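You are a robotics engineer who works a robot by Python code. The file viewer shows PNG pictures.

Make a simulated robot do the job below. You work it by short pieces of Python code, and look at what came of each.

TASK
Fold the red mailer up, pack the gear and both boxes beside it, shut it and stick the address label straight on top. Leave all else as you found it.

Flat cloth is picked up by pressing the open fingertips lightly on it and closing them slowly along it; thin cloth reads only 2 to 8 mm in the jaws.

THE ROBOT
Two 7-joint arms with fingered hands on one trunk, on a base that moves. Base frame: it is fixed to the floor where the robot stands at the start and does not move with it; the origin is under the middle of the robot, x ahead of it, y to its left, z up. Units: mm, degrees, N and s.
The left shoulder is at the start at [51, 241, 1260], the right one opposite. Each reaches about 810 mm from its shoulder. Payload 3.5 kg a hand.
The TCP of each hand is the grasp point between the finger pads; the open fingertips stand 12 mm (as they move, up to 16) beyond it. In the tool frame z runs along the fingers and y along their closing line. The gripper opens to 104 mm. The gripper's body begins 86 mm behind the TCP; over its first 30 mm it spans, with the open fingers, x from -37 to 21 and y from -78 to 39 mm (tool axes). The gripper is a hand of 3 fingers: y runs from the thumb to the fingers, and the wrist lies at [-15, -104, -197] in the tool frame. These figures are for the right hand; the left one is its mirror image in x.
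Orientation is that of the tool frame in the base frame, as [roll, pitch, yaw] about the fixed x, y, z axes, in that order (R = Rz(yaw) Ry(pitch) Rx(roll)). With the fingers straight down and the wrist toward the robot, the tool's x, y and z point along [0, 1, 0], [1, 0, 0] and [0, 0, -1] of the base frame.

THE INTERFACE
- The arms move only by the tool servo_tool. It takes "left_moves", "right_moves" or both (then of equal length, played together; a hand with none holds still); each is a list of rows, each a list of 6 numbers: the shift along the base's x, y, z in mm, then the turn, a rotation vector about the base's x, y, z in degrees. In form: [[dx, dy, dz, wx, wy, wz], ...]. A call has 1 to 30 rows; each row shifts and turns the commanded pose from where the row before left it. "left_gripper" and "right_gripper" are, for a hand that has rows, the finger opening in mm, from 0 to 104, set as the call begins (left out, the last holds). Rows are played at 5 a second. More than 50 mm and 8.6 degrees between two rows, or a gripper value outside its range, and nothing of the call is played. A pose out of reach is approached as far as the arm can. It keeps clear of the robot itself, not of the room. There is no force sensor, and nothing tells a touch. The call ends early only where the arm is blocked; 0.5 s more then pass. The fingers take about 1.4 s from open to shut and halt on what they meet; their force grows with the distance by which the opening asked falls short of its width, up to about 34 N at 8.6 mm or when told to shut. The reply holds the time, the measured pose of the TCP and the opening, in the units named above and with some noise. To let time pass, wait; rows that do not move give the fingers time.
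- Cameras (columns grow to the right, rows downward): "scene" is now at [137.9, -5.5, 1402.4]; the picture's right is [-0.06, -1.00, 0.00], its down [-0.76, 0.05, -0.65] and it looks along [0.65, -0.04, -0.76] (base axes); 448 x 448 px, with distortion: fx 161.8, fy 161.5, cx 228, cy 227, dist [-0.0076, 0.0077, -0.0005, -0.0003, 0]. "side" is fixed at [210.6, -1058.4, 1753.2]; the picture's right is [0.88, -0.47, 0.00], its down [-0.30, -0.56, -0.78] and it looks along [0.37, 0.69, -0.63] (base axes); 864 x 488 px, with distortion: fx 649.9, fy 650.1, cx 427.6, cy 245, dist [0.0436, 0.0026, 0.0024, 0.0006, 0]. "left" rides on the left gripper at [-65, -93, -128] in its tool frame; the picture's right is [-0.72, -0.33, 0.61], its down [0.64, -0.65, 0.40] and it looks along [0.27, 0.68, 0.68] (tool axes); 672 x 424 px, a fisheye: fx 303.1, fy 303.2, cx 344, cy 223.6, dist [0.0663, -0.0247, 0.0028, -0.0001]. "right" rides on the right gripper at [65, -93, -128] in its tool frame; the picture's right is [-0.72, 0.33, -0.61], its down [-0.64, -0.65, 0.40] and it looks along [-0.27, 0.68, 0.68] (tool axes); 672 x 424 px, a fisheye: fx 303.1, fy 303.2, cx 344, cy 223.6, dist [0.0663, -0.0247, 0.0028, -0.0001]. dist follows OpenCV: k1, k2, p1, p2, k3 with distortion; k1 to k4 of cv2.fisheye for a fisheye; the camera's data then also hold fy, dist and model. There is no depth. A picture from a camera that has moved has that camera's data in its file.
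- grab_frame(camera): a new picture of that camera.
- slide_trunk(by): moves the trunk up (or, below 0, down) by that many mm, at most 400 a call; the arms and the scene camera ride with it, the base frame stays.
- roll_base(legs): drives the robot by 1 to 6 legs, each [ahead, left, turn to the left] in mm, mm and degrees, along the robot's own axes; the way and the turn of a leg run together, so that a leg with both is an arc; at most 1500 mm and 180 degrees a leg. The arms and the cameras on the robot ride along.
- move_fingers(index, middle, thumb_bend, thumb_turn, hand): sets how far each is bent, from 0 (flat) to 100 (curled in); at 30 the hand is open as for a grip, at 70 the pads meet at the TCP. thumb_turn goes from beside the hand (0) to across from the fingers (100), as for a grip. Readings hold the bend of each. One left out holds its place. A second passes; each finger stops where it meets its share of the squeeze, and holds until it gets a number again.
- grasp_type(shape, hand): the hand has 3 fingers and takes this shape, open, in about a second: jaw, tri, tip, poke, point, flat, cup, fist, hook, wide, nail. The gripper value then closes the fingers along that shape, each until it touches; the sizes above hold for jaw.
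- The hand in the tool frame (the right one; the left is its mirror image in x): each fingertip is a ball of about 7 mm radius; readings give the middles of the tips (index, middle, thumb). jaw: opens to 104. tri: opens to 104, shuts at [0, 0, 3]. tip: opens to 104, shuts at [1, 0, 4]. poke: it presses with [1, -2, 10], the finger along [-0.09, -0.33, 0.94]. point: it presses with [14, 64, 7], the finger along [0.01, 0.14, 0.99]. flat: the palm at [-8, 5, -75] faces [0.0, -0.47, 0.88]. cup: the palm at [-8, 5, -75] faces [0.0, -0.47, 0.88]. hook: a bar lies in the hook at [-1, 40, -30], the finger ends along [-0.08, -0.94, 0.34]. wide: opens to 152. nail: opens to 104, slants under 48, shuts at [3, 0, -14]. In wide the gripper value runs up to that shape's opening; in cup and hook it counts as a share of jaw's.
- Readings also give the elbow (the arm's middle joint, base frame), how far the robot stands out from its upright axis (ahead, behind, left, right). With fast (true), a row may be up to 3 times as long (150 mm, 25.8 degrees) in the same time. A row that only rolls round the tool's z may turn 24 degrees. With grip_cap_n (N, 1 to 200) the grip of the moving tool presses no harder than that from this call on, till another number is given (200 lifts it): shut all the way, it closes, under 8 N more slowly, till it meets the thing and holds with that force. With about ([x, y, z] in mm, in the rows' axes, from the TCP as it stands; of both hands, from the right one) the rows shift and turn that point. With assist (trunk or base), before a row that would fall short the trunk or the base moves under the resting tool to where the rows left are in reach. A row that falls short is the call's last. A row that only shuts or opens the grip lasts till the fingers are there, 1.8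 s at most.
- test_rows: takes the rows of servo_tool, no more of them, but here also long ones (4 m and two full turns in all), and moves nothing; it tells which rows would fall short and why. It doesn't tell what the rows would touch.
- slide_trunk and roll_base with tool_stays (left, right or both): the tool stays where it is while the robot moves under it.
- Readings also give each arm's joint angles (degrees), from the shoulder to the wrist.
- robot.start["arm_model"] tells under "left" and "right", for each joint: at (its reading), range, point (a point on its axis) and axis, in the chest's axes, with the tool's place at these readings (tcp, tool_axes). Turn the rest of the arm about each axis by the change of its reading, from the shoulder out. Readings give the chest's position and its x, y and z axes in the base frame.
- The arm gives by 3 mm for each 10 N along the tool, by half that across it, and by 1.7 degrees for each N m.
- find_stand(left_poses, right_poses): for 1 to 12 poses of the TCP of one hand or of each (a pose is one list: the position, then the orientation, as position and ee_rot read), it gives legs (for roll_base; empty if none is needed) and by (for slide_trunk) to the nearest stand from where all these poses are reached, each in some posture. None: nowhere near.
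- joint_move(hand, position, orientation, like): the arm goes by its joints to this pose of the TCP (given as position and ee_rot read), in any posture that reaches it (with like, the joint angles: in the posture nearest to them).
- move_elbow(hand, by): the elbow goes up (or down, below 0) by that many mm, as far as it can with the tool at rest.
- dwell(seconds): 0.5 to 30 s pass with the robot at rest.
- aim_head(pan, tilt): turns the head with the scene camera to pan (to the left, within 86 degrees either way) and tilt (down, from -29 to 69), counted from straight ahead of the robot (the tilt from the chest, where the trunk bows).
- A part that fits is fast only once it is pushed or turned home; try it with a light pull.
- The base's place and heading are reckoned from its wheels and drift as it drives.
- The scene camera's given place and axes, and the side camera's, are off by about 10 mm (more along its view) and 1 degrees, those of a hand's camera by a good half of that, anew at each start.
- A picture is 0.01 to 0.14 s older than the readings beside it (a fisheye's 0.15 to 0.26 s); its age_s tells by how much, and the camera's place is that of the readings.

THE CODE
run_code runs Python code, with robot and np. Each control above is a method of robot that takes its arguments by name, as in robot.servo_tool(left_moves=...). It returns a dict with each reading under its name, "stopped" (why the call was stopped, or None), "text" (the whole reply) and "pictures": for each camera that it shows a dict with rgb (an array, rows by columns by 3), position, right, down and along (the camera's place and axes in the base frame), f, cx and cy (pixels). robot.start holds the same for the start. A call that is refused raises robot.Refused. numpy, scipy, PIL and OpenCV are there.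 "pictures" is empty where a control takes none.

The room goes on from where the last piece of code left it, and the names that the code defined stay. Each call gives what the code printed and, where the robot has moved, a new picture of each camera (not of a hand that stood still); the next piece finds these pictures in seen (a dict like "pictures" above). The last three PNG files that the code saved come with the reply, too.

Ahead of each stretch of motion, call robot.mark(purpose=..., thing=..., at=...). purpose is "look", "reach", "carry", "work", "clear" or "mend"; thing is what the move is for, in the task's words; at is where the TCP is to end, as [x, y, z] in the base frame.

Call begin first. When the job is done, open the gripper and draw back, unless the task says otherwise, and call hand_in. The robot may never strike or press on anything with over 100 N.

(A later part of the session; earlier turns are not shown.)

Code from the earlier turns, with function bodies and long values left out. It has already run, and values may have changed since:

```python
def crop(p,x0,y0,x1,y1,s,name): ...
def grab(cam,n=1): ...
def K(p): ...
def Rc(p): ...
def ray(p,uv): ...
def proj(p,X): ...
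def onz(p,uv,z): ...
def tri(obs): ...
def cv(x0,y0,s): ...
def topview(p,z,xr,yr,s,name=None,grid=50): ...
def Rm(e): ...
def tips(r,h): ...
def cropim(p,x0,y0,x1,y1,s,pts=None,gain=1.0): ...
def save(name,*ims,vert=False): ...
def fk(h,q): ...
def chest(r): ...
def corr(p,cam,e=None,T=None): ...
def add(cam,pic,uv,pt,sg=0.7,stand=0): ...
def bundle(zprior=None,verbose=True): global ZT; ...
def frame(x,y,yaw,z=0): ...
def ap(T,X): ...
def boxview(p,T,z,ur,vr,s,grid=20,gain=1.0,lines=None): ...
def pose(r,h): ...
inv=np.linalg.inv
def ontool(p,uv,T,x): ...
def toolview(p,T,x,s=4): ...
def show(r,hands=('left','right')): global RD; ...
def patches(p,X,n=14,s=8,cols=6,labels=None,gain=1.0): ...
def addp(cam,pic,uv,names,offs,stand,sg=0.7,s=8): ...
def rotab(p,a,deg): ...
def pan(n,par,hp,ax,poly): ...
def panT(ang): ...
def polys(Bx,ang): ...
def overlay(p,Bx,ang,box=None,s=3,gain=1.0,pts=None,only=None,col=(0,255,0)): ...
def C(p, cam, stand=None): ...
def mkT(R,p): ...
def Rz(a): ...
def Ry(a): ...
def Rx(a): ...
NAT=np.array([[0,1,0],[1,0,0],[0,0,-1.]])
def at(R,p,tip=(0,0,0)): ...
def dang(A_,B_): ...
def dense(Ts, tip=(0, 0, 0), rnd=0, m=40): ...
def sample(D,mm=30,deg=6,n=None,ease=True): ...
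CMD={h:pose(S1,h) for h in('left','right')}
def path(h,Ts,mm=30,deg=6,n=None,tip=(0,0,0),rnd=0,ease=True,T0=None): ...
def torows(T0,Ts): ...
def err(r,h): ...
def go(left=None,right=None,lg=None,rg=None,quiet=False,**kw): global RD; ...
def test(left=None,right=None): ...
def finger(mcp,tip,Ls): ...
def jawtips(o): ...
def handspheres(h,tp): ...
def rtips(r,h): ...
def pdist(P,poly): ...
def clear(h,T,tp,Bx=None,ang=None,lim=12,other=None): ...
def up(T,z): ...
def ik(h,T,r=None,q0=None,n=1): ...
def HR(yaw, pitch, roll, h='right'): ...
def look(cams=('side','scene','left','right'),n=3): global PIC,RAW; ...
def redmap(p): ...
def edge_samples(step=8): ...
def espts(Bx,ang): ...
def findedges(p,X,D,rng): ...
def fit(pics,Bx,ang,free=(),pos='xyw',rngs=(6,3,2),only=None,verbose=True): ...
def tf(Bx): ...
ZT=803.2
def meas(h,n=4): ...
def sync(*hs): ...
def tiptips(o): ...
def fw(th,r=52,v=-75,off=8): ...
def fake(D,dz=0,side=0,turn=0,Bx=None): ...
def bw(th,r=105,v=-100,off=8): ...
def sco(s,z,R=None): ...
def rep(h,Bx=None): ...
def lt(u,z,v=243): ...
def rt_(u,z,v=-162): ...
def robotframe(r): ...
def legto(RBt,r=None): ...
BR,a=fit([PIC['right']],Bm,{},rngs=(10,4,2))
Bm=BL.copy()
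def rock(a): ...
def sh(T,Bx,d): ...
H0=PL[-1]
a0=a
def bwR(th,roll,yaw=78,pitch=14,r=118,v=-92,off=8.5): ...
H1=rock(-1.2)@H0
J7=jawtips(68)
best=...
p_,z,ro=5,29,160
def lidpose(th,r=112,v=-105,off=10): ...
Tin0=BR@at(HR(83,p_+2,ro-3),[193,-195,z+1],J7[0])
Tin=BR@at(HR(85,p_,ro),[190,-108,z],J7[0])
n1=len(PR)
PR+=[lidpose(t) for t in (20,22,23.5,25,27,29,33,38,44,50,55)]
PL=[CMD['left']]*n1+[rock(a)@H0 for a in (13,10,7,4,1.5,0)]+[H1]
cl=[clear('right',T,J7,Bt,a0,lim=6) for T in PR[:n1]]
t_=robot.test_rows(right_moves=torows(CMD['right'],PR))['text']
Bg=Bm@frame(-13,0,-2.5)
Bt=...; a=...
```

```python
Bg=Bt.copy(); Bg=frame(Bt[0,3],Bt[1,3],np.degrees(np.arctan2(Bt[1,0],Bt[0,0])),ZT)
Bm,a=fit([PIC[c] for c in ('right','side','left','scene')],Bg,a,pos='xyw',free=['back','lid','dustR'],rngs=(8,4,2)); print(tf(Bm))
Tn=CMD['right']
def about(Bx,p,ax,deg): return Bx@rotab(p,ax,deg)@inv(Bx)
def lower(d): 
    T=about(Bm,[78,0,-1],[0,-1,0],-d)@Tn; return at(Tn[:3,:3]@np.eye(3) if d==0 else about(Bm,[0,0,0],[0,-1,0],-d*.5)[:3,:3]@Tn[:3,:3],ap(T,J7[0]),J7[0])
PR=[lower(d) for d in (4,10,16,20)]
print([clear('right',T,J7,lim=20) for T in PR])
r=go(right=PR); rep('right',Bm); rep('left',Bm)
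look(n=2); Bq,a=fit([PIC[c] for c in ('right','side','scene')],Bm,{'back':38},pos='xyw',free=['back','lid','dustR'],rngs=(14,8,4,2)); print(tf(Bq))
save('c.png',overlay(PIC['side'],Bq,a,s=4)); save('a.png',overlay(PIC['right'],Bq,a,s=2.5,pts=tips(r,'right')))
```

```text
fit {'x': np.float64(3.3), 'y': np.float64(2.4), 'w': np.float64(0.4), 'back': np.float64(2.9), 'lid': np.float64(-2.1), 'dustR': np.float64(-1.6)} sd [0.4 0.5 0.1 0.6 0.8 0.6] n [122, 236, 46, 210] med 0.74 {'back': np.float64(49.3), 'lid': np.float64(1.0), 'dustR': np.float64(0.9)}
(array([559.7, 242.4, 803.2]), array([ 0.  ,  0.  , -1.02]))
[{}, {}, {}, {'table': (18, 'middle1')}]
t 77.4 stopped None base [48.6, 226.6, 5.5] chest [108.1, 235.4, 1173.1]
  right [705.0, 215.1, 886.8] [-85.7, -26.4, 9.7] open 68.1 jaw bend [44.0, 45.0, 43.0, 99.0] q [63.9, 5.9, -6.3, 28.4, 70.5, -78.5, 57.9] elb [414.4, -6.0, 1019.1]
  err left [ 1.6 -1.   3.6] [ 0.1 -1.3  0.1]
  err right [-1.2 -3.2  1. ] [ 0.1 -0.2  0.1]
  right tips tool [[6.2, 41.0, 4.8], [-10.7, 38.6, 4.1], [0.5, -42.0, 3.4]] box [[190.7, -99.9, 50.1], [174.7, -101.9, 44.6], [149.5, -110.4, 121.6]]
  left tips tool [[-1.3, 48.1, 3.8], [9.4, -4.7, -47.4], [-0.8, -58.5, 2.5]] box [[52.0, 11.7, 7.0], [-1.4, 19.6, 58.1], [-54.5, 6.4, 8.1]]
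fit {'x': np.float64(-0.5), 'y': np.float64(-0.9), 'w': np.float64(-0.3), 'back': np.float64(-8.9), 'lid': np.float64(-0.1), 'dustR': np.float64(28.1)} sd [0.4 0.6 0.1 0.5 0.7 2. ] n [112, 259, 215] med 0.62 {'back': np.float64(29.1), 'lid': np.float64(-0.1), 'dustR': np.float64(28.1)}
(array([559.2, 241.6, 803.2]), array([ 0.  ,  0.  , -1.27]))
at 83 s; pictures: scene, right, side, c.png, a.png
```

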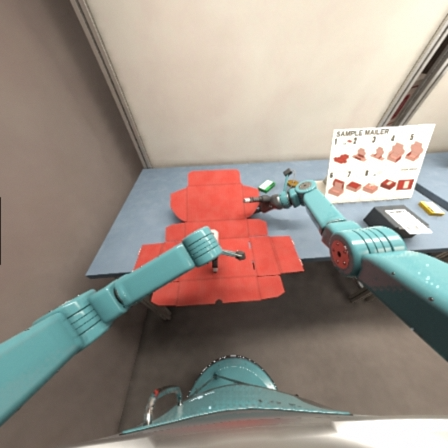

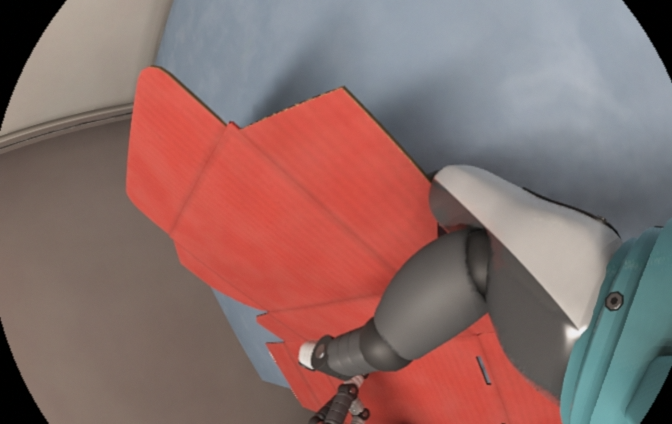

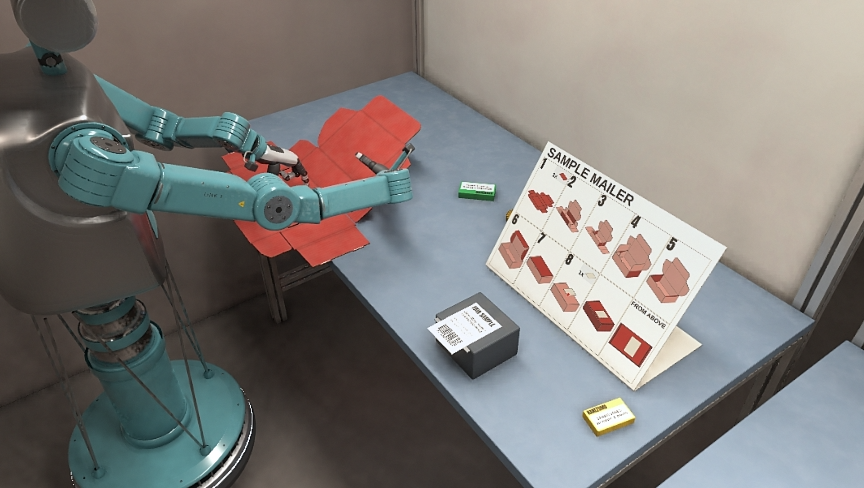

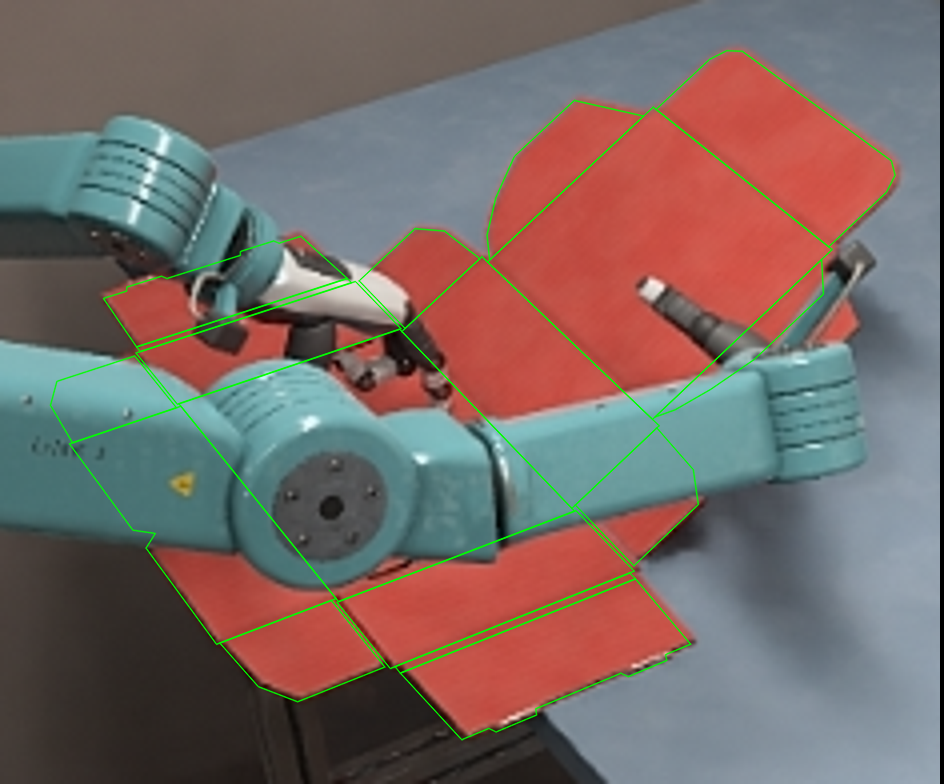

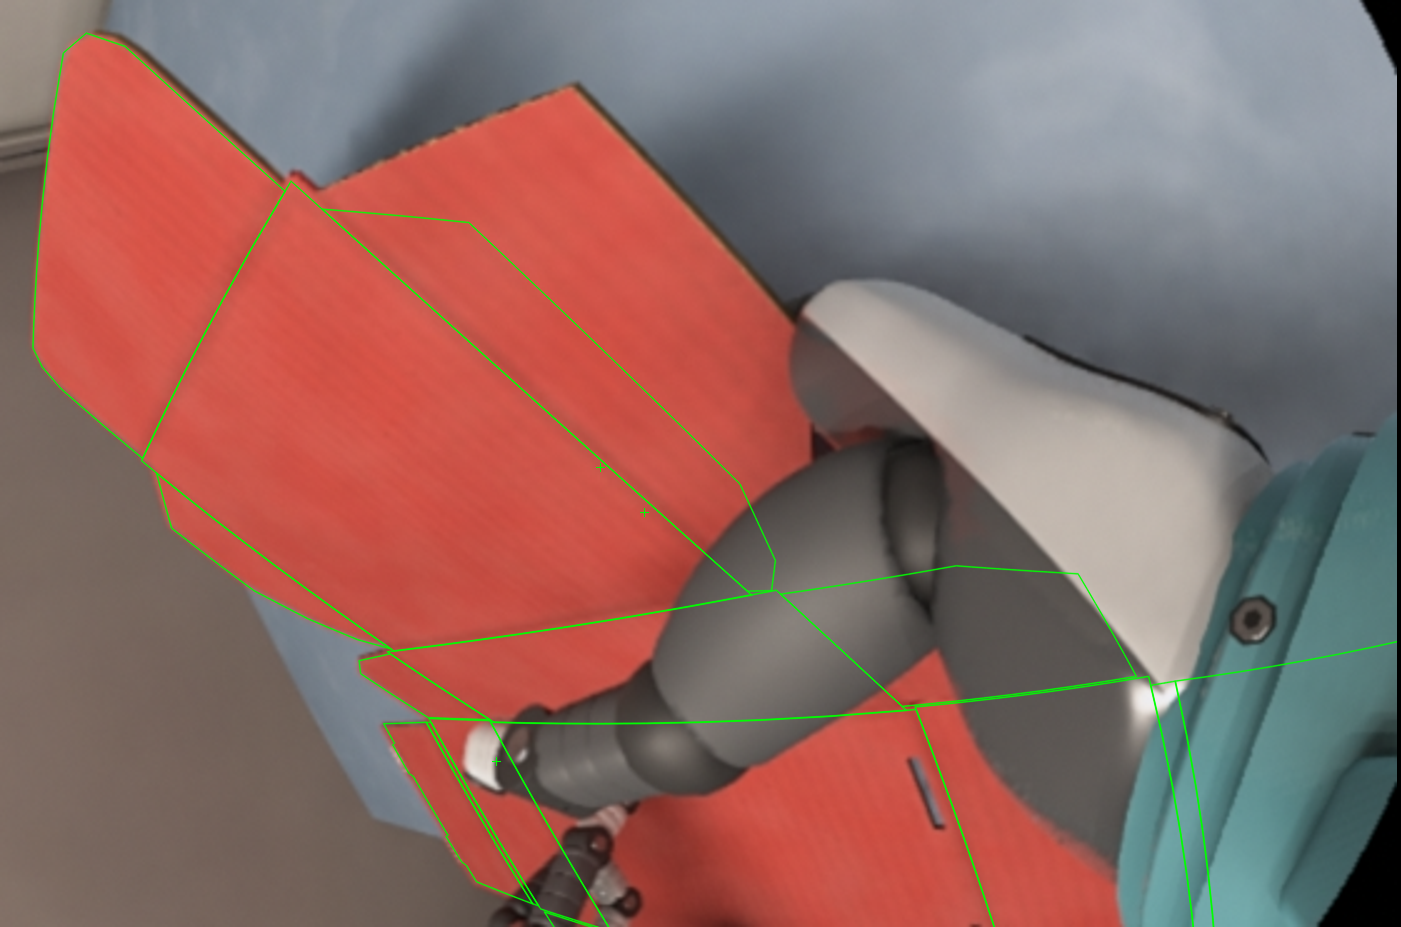

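```python
Bm=Bq; BR=Bq; BL=Bq
def lean(l,psi=0):
    R=Rz(-90)@NAT   # thumb left, index right, z down
    return Rz(psi)@Ry(-l)@R
print(lean(50).round(2))
IT=np.array([1,57.6,2.8]); ITl=IT*[-1,1,1]
def lidpose(th,r=112,v=-100,off=10):
    k=[12,30,50,70,90,110,130,145]
    return BR@at(HR(np.interp(th,k,[85,88,92,96,100,102,102,102]),np.interp(th,k,[6,1,-3,-2,0,2,4,6]),np.interp(th,k,[160,156,147,134,122,112,104,100])),bw(th,r,v,off),J7[0])
for l in (45,55,62):
  for psi in (0,15):
    T=BL@at(lean(l,psi),[58,-75,7],ITl); q,e,pts=ik('left',T)
    mx=[t for t in range(100,150,3) if all(v[0]>0 for k,v in clear('left',T,tiptips(104),BL,{'back':t},lim=5).items() if k in('back','lid','tuck','dustL','ebL'))]
    print(l,psi,'max',max(mx),clear('left',T,tiptips(104),BL,{'back':90},lim=20,other=(lidpose(125),J7)),q.round(),round(e),ap(inv(BL),pts[[3,5]]).round().tolist())
for t in (70,90,110,125,135): print(t,clear('right',lidpose(t),J7,BR,{'back':t},lim=15),ik('right',lidpose(t))[0].round())
```

```text
[[ 0.64  0.    0.77]
 [ 0.   -1.    0.  ]
 [ 0.77  0.   -0.64]]
45 0 max 118 {'table': (2, 'index3'), 'floor': (0, 'index3'), 'back': (11, 'thumb3'), 'hand': (19, 'middle1/middle3')} [  79.   30. -105.  102.   10.  -32.   12.] 0 [[-147.0, 336.0, 265.0], [-72.0, 87.0, 160.0]]
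45 15 max 124 {'table': (2, 'index3'), 'floor': (0, 'index3'), 'back': (12, 'index3'), 'hand': (8, 'middle1/middle3')} [ 66.  26. -93. 106.   4. -54.  14.] 0 [[-165.0, 317.0, 212.0], [-110.0, 48.0, 160.0]]
55 0 max 124 {'table': (2, 'index3'), 'floor': (0, 'index3'), 'front': (14, 'cam'), 'back': (11, 'thumb3')} [  72.   31. -102.  104.   -9.  -36.   17.] 0 [[-162.0, 340.0, 236.0], [-97.0, 87.0, 135.0]]
55 15 max 130 {'table': (2, 'index3'), 'floor': (0, 'index3'), 'front': (14, 'cam'), 'back': (12, 'index3'), 'hand': (11, 'middle1/middle3')} [ 65.  25. -97. 106. -11. -58.  18.] 0 [[-169.0, 311.0, 203.0], [-133.0, 42.0, 135.0]]
62 0 max 127 {'table': (2, 'index3'), 'floor': (0, 'index3'), 'front': (-4, 'cam'), 'back': (11, 'thumb3')} [  68.   31. -102.  103.  -22.  -39.   20.] 0 [[-172.0, 340.0, 219.0], [-111.0, 87.0, 115.0]]
62 15 max 133 {'table': (2, 'index3'), 'floor': (0, 'index3'), 'front': (-4, 'cam'), 'back': (12, 'index3'), 'hand': (16, 'middle1/middle3')} [  64.   24. -101.  105.  -21.  -61.   21.] 0 [[-171.0, 305.0, 196.0], [-147.0, 38.0, 115.0]]
70 {'back': (13, 'middle3'), 'lid': (-4, 'middle3'), 'dustR': (-1, 'palm')} [ 36.   9.  -2.  83.  70. -78.  66.]
90 {'back': (12, 'middle2'), 'lid': (-6, 'middle3'), 'ebR': (14, 'middle2'), 'dustR': (0, 'palm')} [ 28.   9.  -0.  92.  73. -77.  55.]
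110 {'back': (10, 'middle2'), 'lid': (-7, 'middle3'), 'ebR': (12, 'middle2'), 'dustR': (-1, 'middle3')} [ 20.   8.   2.  99.  76. -75.  43.]
125 {'back': (8, 'middle2'), 'lid': (-8, 'middle3'), 'ebR': (10, 'middle2'), 'dustR': (-3, 'middle3')} [ 13.   7.   4. 103.  78. -74.  34.]
135 {'back': (8, 'middle2'), 'lid': (-7, 'middle3'), 'ebR': (8, 'middle1'), 'dustR': (-5, 'middle2')} [ 10.   6.   5. 104.  79. -73.  27.]
at 83 s; pictures: none, as the robot has not moved
```

```python
HL=at(lean(55,15),[58,-78,0],ITl)
PL=path('left',[up(CMD['left'],20),up(BL@HL,30),up(BL@HL,13)],mm=25,deg=8,rnd=20)+[up(BL@HL,8.5),up(BL@HL,5),up(BL@HL,3.5)]
cl=[clear('left',T,tiptips(104),BL,{'back':29},lim=5,other=(CMD['right'],J7)) for T in PL]; print(cl)
n1=len(PL); PR=[CMD['right']]*n1+[lidpose(t) for t in (33,39,46,53,60,67,74,81,87,91)]
test(PL,PR); print(len(PR))
robot.mark(purpose='work',thing="red mailer's back wall",at=[float(x) for x in PR[-1][:3,3].round()])
r=go(left=PL); rep('left')
```

```text
[{}, {}, {}, {}, {}, {}, {}, {}, {}, {}, {}, {}, {}, {}, {'table': (3, 'index3'), 'floor': (1, 'index3')}, {'table': (0, 'index3'), 'floor': (-2, 'index3')}, {'table': (-2, 'index3'), 'floor': (-4, 'index3')}]
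left every row is in reach
left fingertips at the last pose, as now bent (base frame): [[590.0, 243.0, 806.0], [538.0, 278.0, 843.0], [551.0, 342.0, 808.0]]
right every row is in reach
right fingertips at the last pose, as now bent (base frame): [[623.0, 214.0, 914.0], [614.0, 212.0, 899.0], [552.0, 193.0, 952.0]]
27
t 89.4 stopped None base [48.6, 226.6, 5.5] chest [108.3, 235.5, 1173.5]
  left [570.5, 286.4, 811.1] [-179.7, -55.4, 20.2] open 92.5 tip bend [31.0, 93.0, 33.0, 98.0] q [63.9, 24.1, -97.2, 105.9, -11.7, -58.7, 18.2] elb [329.6, 597.5, 1001.5]
  err left [ 0.4 -1.   2. ] [ 0.3 -0.3 -0.1]
  err right [-1.  -3.4  0.5] [-0.  -0.1  0. ]
  left tips tool [[0.5, 58.6, 2.1], [9.4, -4.7, -47.4], [-0.1, -59.6, 2.4]] box [[58.8, -79.9, 6.9], [8.0, -28.0, 42.6], [28.2, 34.3, 6.6]]
at 90 s; pictures: scene, left, side
```

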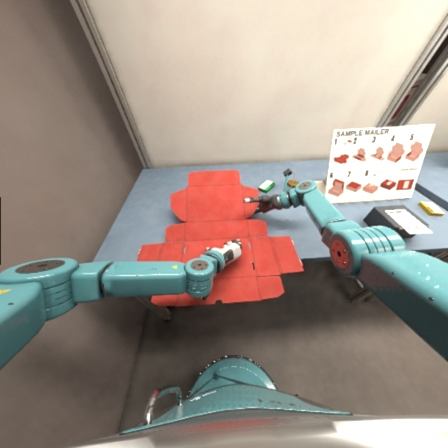

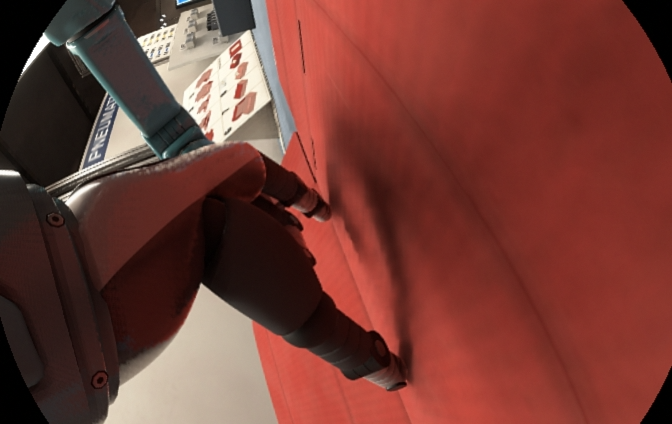

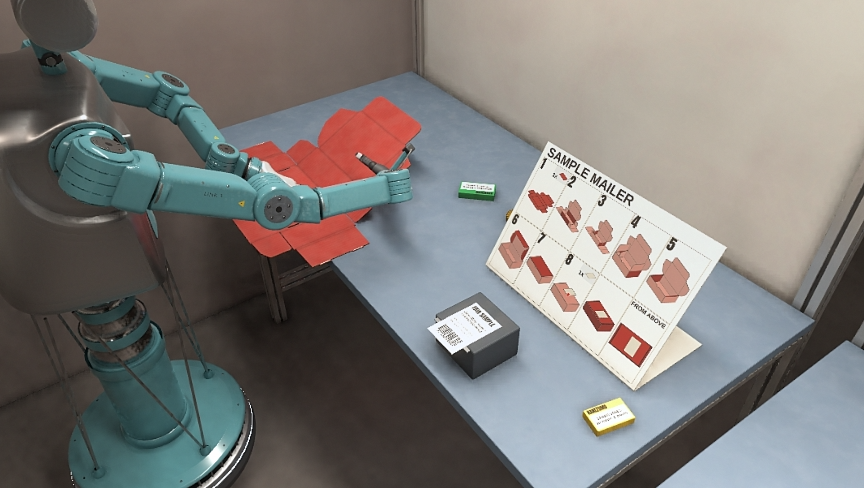

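```python
PR=[lidpose(t) for t in (32,38,45,52,59,66,73,80,87,94,100,103)]
r=go(left=[up(CMD['left'],-1)],right=PR); rep('left'); rep('right')
look(n=2); Bq,a=fit([PIC[c] for c in ('right','side','scene')],Bm,{'back':104},pos='xyw',free=['back','lid'],rngs=(14,8,4,2)); print(tf(Bq))
save('c.png',overlay(PIC['side'],Bq,a,s=4)); save('a.png',overlay(PIC['scene'],Bq,a,s=4))
```

```text
Traceback (most recent call last):
  File "code51", line 3, in <module>
    r=go(left=[up(CMD['left'],-1)],right=PR); rep('left'); rep('right')
  File "code15", line 54, in go
    r=robot.servo_tool(**a,**kw)
Refused: row 1 steps farther than a row can; nothing moved
at 92 s; pictures: scene, left, side
```

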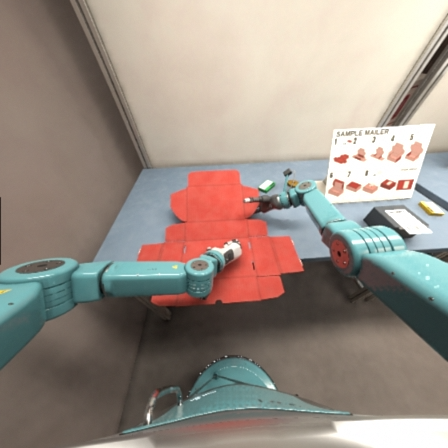

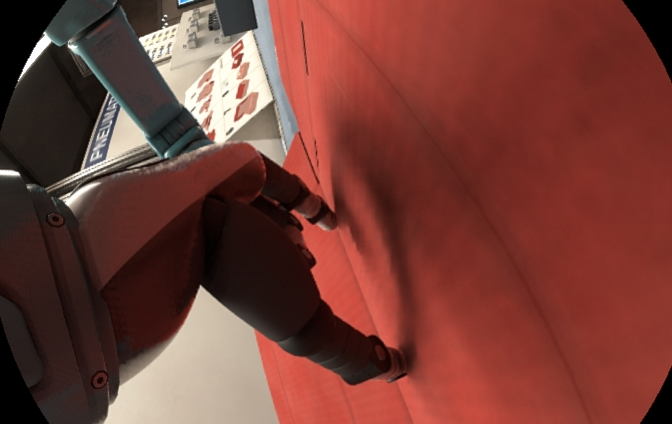

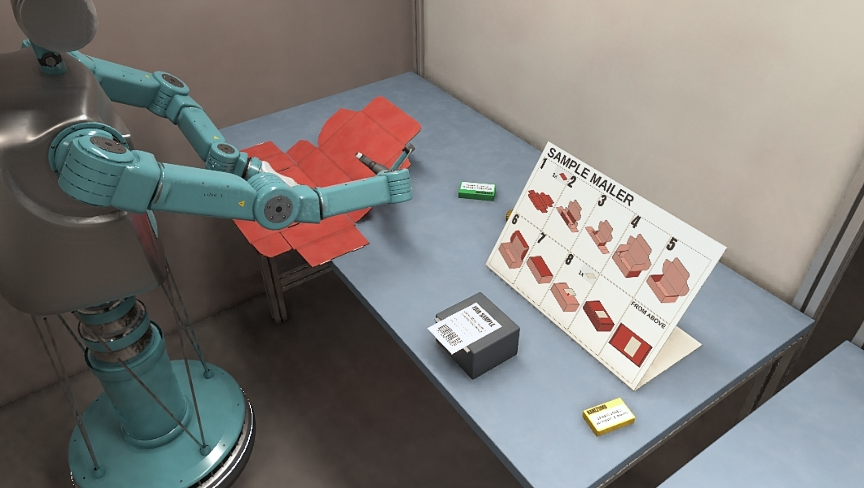

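```python
PR=path('right',[lidpose(t) for t in (36,45,52,59,66,73,80,87,94,100,103)],mm=14,deg=6,tip=J7[0],rnd=6)
r=go(right=PR); rep('left'); rep('right')
look(n=2); Bq,a=fit([PIC[c] for c in ('right','side','scene')],Bm,{'back':104},pos='xyw',free=['back','lid'],rngs=(14,8,4,2)); print(tf(Bq))
save('c.png',overlay(PIC['side'],Bq,a,s=4)); save('a.png',overlay(PIC['scene'],Bq,a,s=4))
```

```text
t 97.3 stopped None base [48.6, 226.5, 5.5] chest [108.1, 235.4, 1173.3]
  right [562.6, 197.1, 924.7] [-92.9, -64.7, 19.3] open 68.0 jaw bend [44.0, 45.0, 43.0, 99.0] q [22.8, 15.7, -5.2, 97.3, 80.6, -68.3, 48.9] elb [255.1, -68.8, 893.1]
  err left [-0.5 -1.7  3.5] [ 0.  -0.4 -0.3]
  err right [ 0.7 -1.  -1. ] [ 0.1 -0.2 -0.1]
  left tips tool [[0.2, 49.6, 4.6], [9.4, -4.7, -47.4], [-1.1, -55.7, 1.3]] box [[57.1, -71.4, 7.1], [7.0, -28.3, 44.0], [27.1, 29.6, 7.6]]
  right tips tool [[5.9, 40.9, 3.9], [-10.2, 39.6, 4.3], [0.5, -42.0, 3.4]] box [[63.3, -100.7, 109.3], [55.4, -102.2, 95.3], [-12.5, -115.5, 139.8]]
fit {'x': np.float64(-4.7), 'y': np.float64(0.6), 'w': np.float64(-0.4), 'back': np.float64(1.9), 'lid': np.float64(-1.4)} sd [0.5 0.7 0.1 0.5 0.7] n [128, 311, 177] med 0.98 {'back': np.float64(105.9), 'lid': np.float64(-1.4)}
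(array([554.6, 242.3, 803.2]), array([ 0.  ,  0.  , -1.72]))
at 103 s; pictures: scene, right, left, side, c.png, a.png
```

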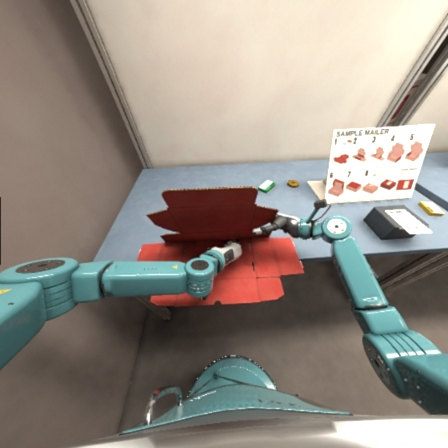

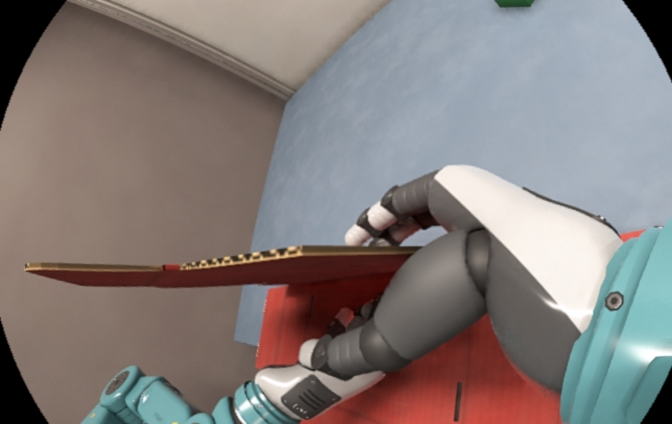

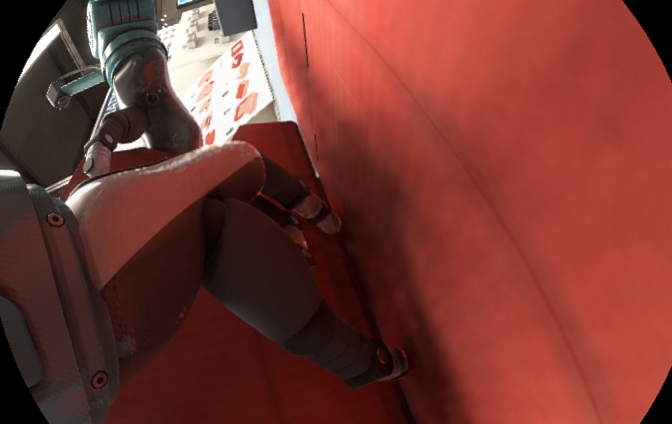

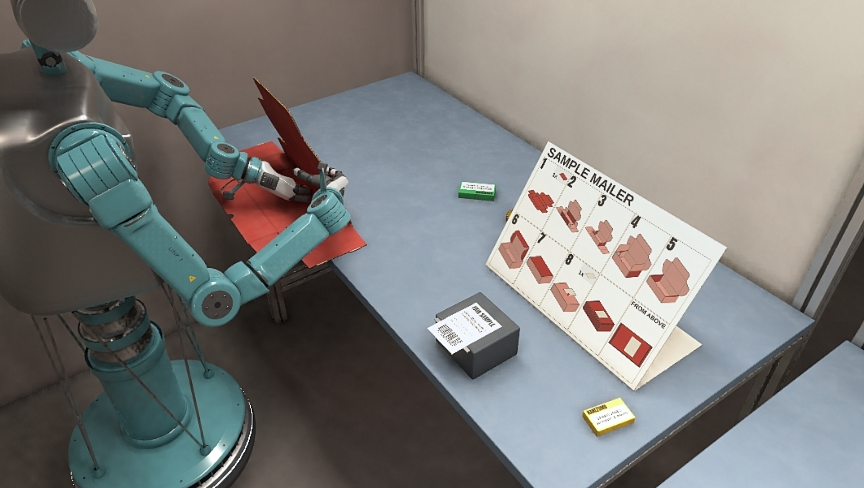

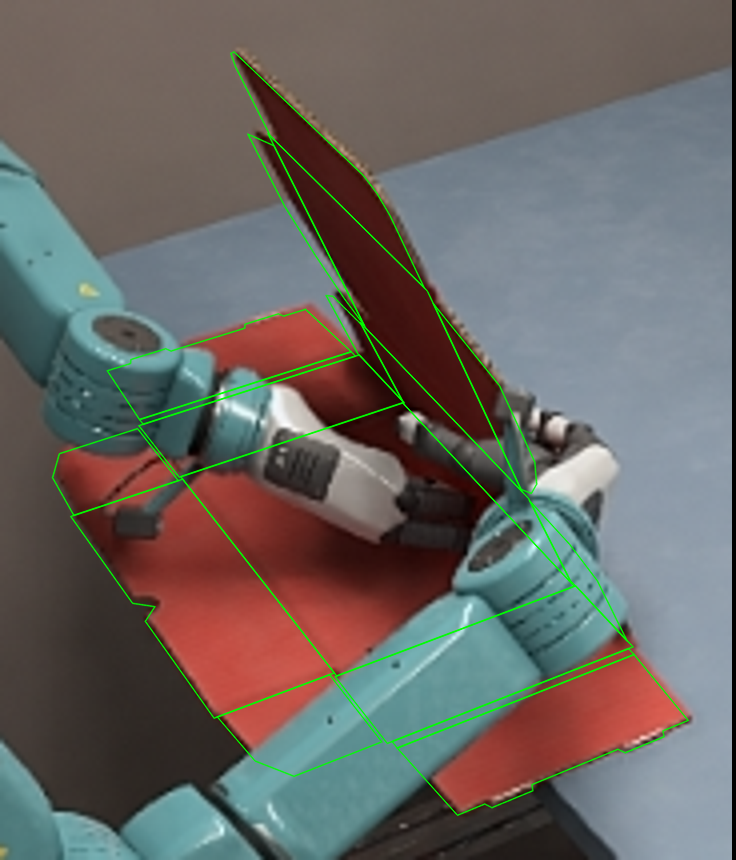

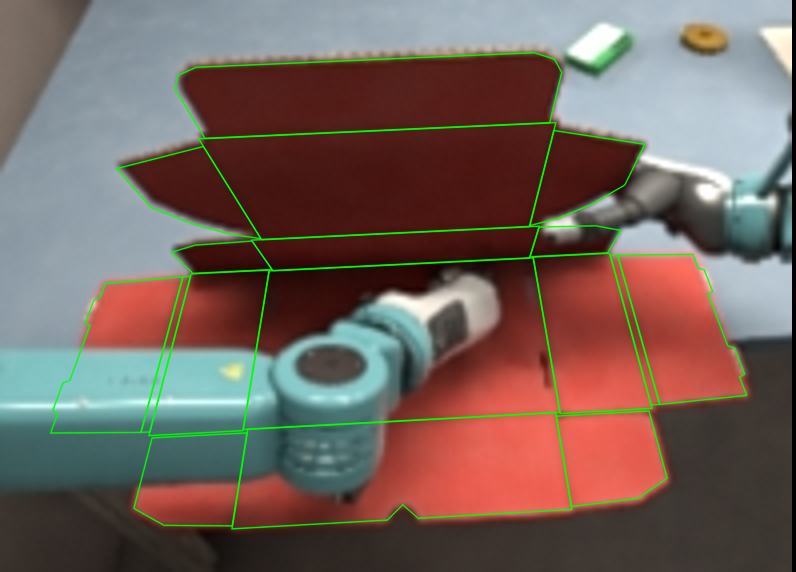

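```python
PR=[lidpose(t) for t in (107,112,117,121,124)]
print(clear('right',PR[-1],J7,Bq,{'back':127},lim=15,other=(pose(RD,'left'),rtips(RD,'left'))),clear('left',pose(RD,'left'),rtips(RD,'left'),Bq,{'back':127},lim=15)); test(right=PR)
r=go(right=PR); rep('left'); rep('right')
look(n=2); Bq,a=fit([PIC[c] for c in ('right','side','scene')],Bq,{'back':127},pos='xyw',free=['back','lid'],rngs=(14,8,4,2)); print(tf(Bq))
save('c.png',overlay(PIC['side'],Bq,a,s=4),overlay(PIC['right'],Bq,a,s=1.5))
```

```text
{'back': (12, 'middle2'), 'lid': (-1, 'middle3'), 'ebR': (13, 'middle2'), 'dustR': (-2, 'thumb1'), 'hand': (10, 'middle3/middle1')} {'table': (2, 'thumb3'), 'floor': (0, 'thumb3'), 'front': (13, 'cam'), 'back': (0, 'index3'), 'lid': (5, 'middle1')}
right every row is in reach
right fingertips at the last pose, as now bent (base frame): [[560.0, 208.0, 900.0], [556.0, 205.0, 884.0], [483.0, 183.0, 918.0]]
t 106.8 stopped None base [48.6, 226.5, 5.5] chest [108.0, 235.5, 1173.3]
  right [522.5, 191.6, 904.9] [-101.5, -73.6, 28.0] open 68.7 jaw bend [44.0, 43.0, 43.0, 99.0] q [13.4, 15.1, -2.9, 102.8, 83.8, -64.9, 35.3] elb [210.9, -76.2, 879.7]
  err left [-0.5 -0.6  3.3] [ 0.2 -0.4  0.2]
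  err right [ 0.5 -1.9 -1.7] [ 0.3 -0.2 -0.6]
  left tips tool [[-0.1, 48.8, 4.2], [9.4, -4.7, -47.4], [-1.2, -55.0, 1.0]] box [[56.9, -69.5, 6.7], [7.2, -27.6, 43.9], [26.6, 29.8, 7.7]]
  right tips tool [[5.9, 40.9, 3.9], [-10.2, 41.9, 3.4], [0.5, -42.0, 3.4]] box [[24.2, -101.9, 95.8], [21.1, -104.0, 80.1], [-55.4, -117.5, 113.6]]
fit {'x': np.float64(1.9), 'y': np.float64(-2.8), 'w': np.float64(-0.7), 'back': np.float64(-1.3), 'lid': np.float64(2.7)} sd [0.2 0.5 0.1 0.4 0.5] n [249, 323, 431] med 0.89 {'back': np.float64(125.7), 'lid': np.float64(2.7)}
(array([556.4, 239.4, 803.2]), array([ 0.  ,  0.  , -2.38]))
at 112 s; pictures: scene, right, side, c.png
```

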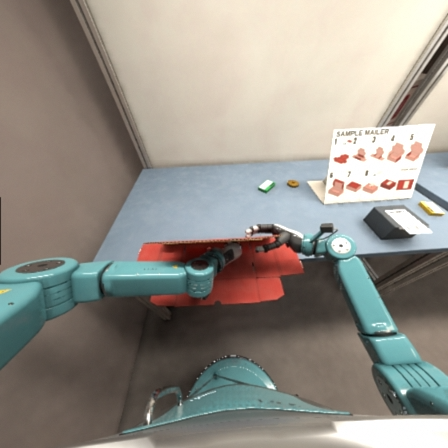

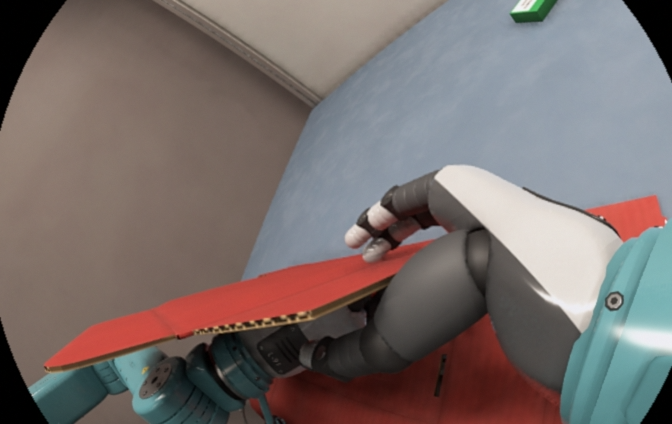

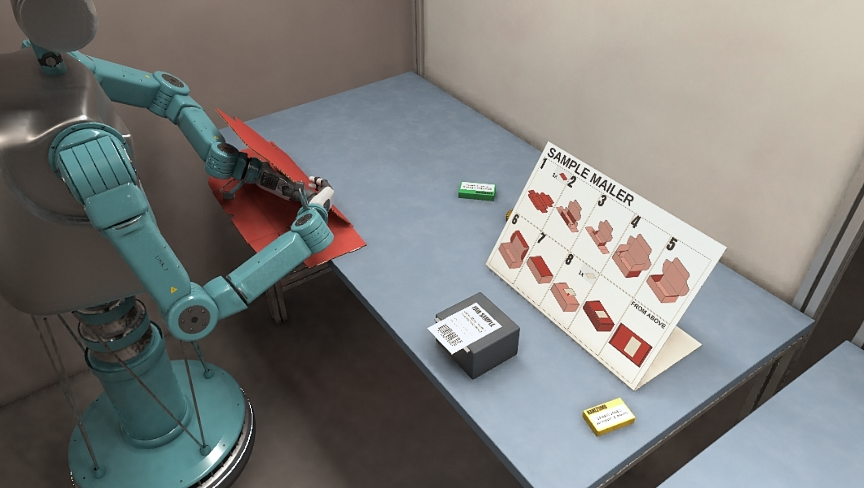

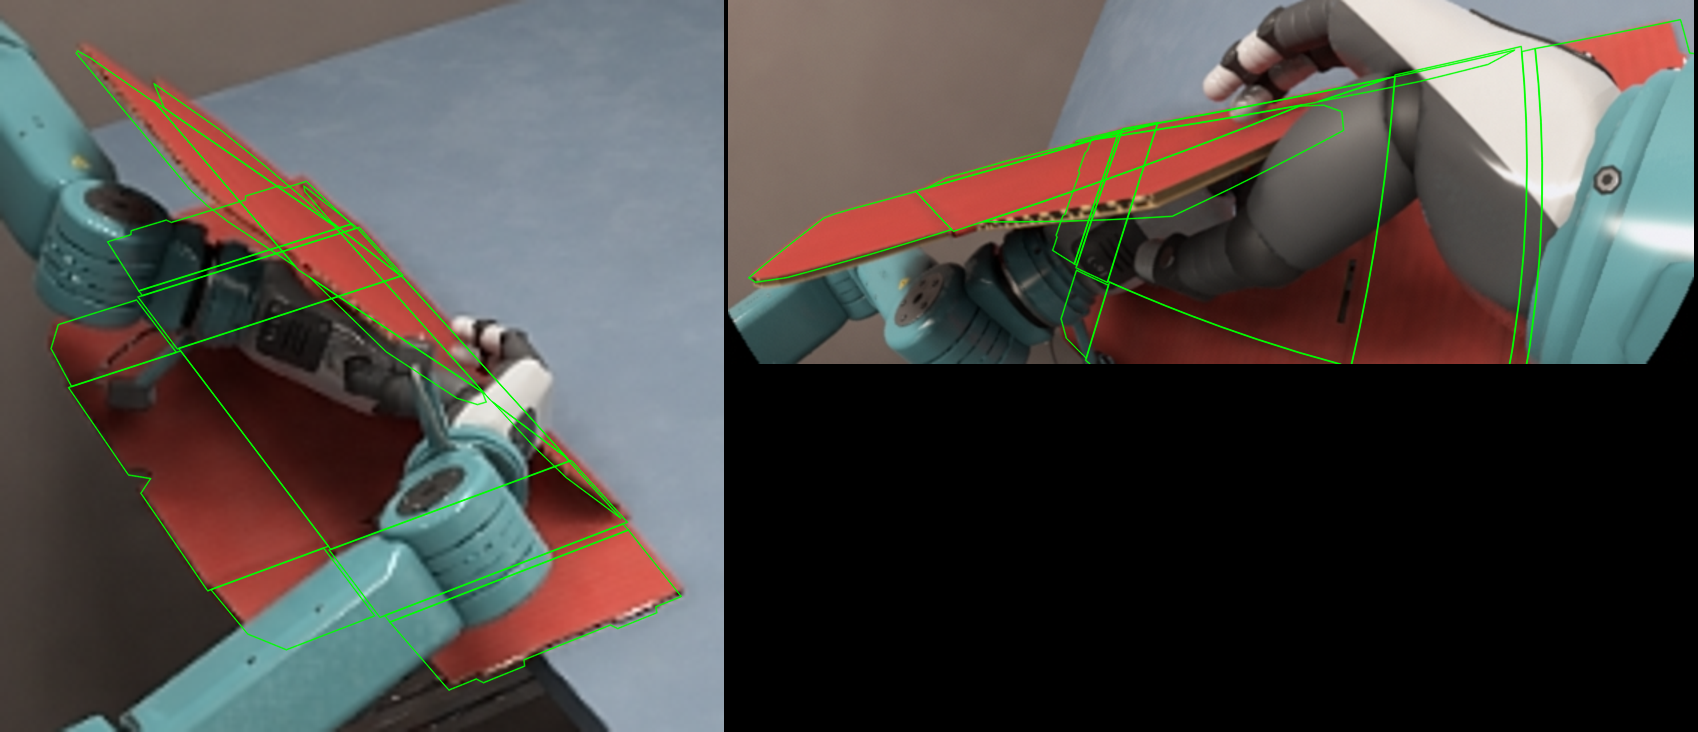

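```python
BR=Bq; BL=Bq; Bm=Bq
PR=path('right',[lidpose(t,v=-108) for t in (118,110,100,90,82,78)],mm=14,deg=6,tip=J7[0],rnd=6)
r=go(right=PR); rep('right')
look(n=2); save('c.png',overlay(PIC['side'],Bq,{'back':90},s=4),overlay(PIC['right'],Bq,{'back':90},s=1.5))
```

```text
t 116.5 stopped None base [48.6, 226.5, 5.5] chest [108.0, 235.4, 1173.3]
  right [608.7, 192.2, 932.6] [-87.6, -50.9, 10.1] open 67.0 jaw bend [44.0, 44.0, 44.0, 99.0] q [31.5, 16.6, -7.2, 89.4, 77.5, -71.1, 64.6] elb [298.2, -73.1, 914.2]
  err left [-0.3 -0.8  3.3] [ 0.2 -0.4  0.1]
  err right [-0.8 -1.1  1.9] [ 0.3 -0.1 -0.1]
  right tips tool [[5.9, 40.9, 3.9], [-10.8, 40.6, 4.3], [0.5, -42.0, 3.4]] box [[110.3, -108.5, 108.3], [99.6, -109.2, 95.5], [43.4, -119.2, 156.3]]
at 122 s; pictures: scene, right, side, c.png
```

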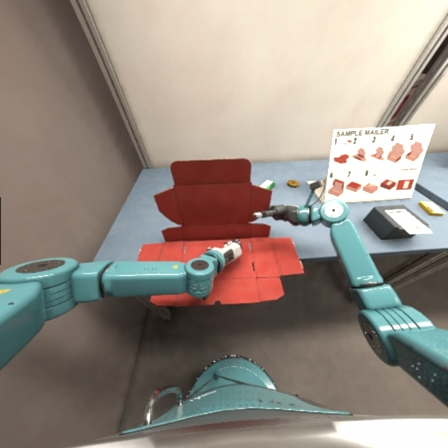

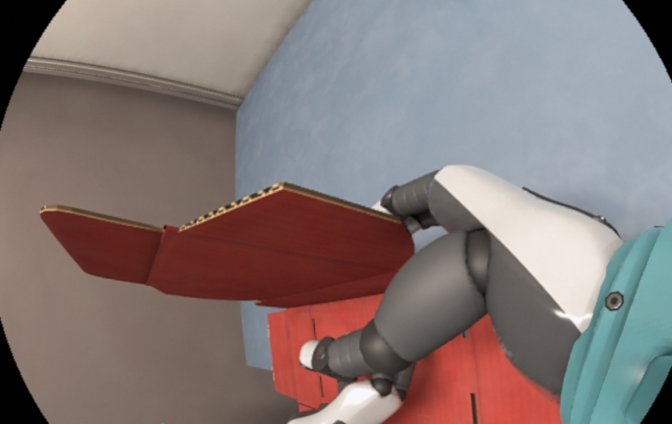

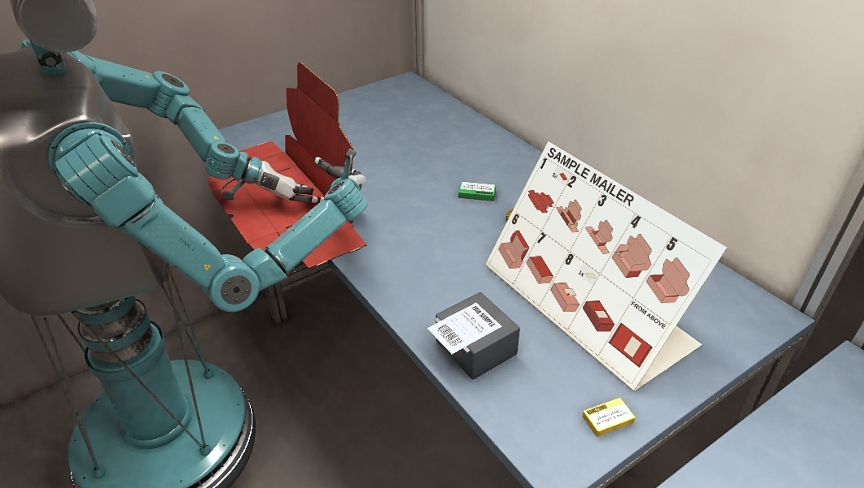

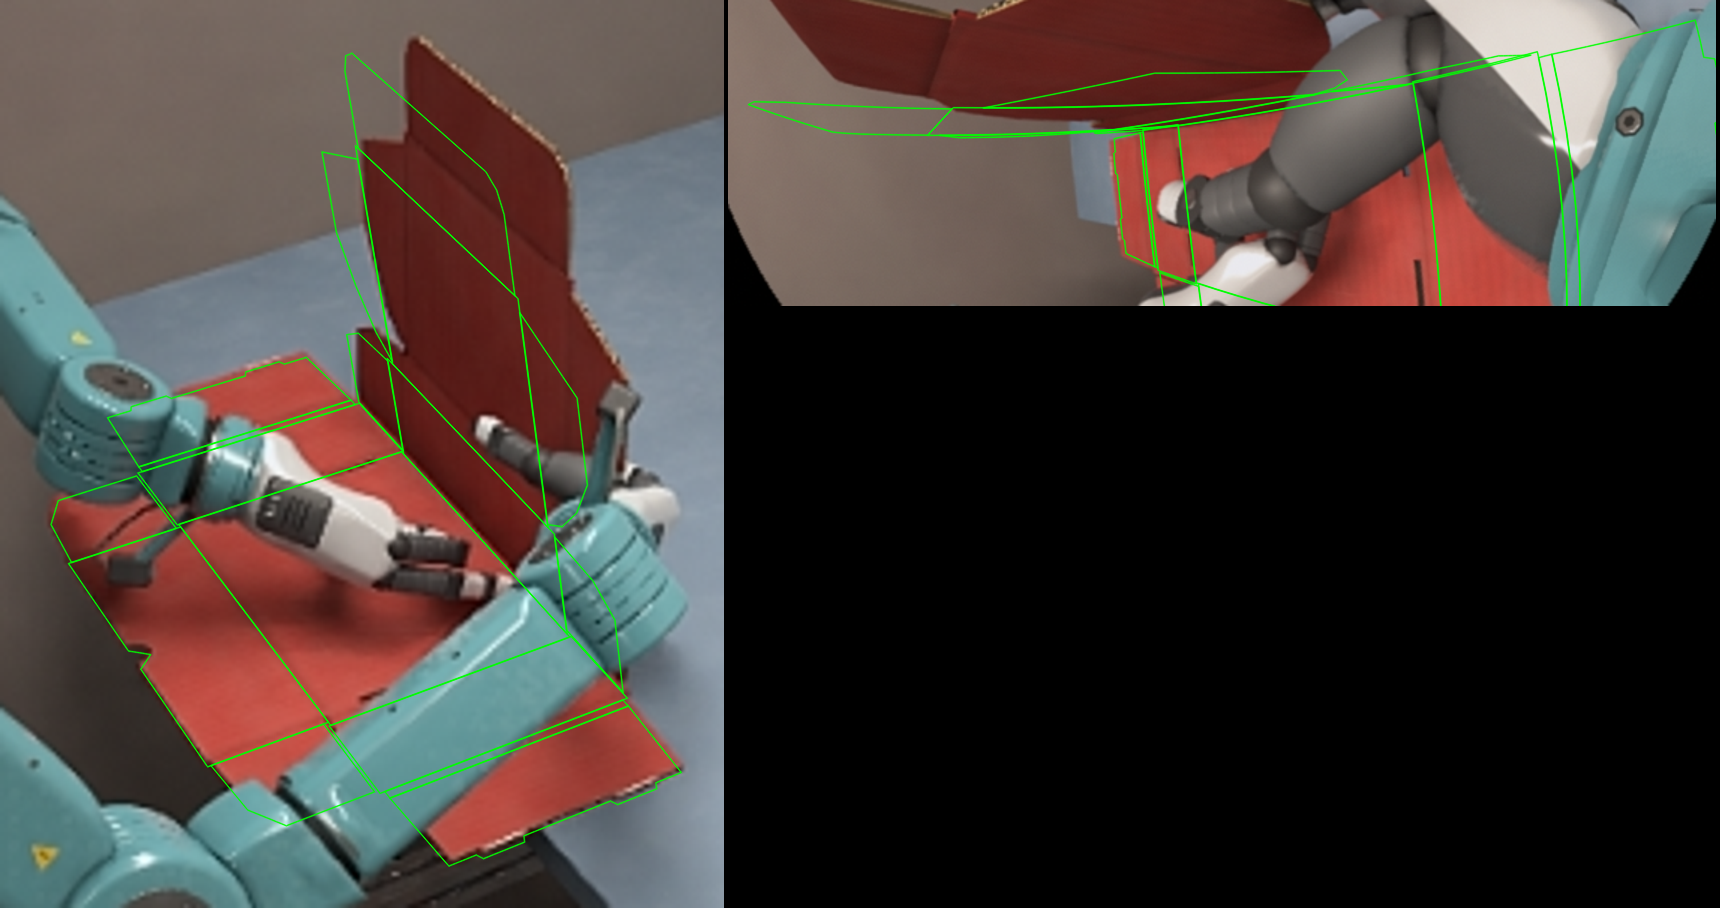

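```python
PR=path('right',[lidpose(t,v=-112) for t in (70,62,55,50)],mm=14,deg=6,tip=J7[0],rnd=6)
r=go(right=PR); rep('right')
look(n=2); Bq,a=fit([PIC[c] for c in ('side','scene')],Bm,{'back':60},pos='',free=['back'],rngs=(25,14,8,4,2))
save('c.png',overlay(PIC['side'],Bq,a,s=4),overlay(PIC['right'],Bq,a,s=1.5))
```

```text
t 125.7 stopped None base [48.6, 226.6, 5.5] chest [109.3, 235.1, 1172.9]
  right [663.6, 195.1, 911.1] [-86.2, -33.1, 4.4] open 67.3 jaw bend [44.0, 44.0, 44.0, 99.0] q [42.4, 14.6, -10.2, 72.3, 74.4, -74.5, 77.0] elb [338.2, -53.1, 941.6]
  err left [-0.2 -0.8  3.5] [ 0.1 -0.5  0.1]
  err right [ 0.1 -0.9 -1.1] [ 0.2 -0.1  0. ]
  right tips tool [[5.9, 40.9, 3.9], [-10.8, 40.6, 4.3], [0.5, -42.0, 3.4]] box [[157.8, -112.4, 77.2], [143.6, -112.0, 68.3], [108.1, -118.3, 143.5]]
fit {'back': np.float64(5.5)} sd [0.2] n [261, 188] med 0.72 {'back': np.float64(65.5)}
at 131 s; pictures: scene, right, left, side, c.png
```

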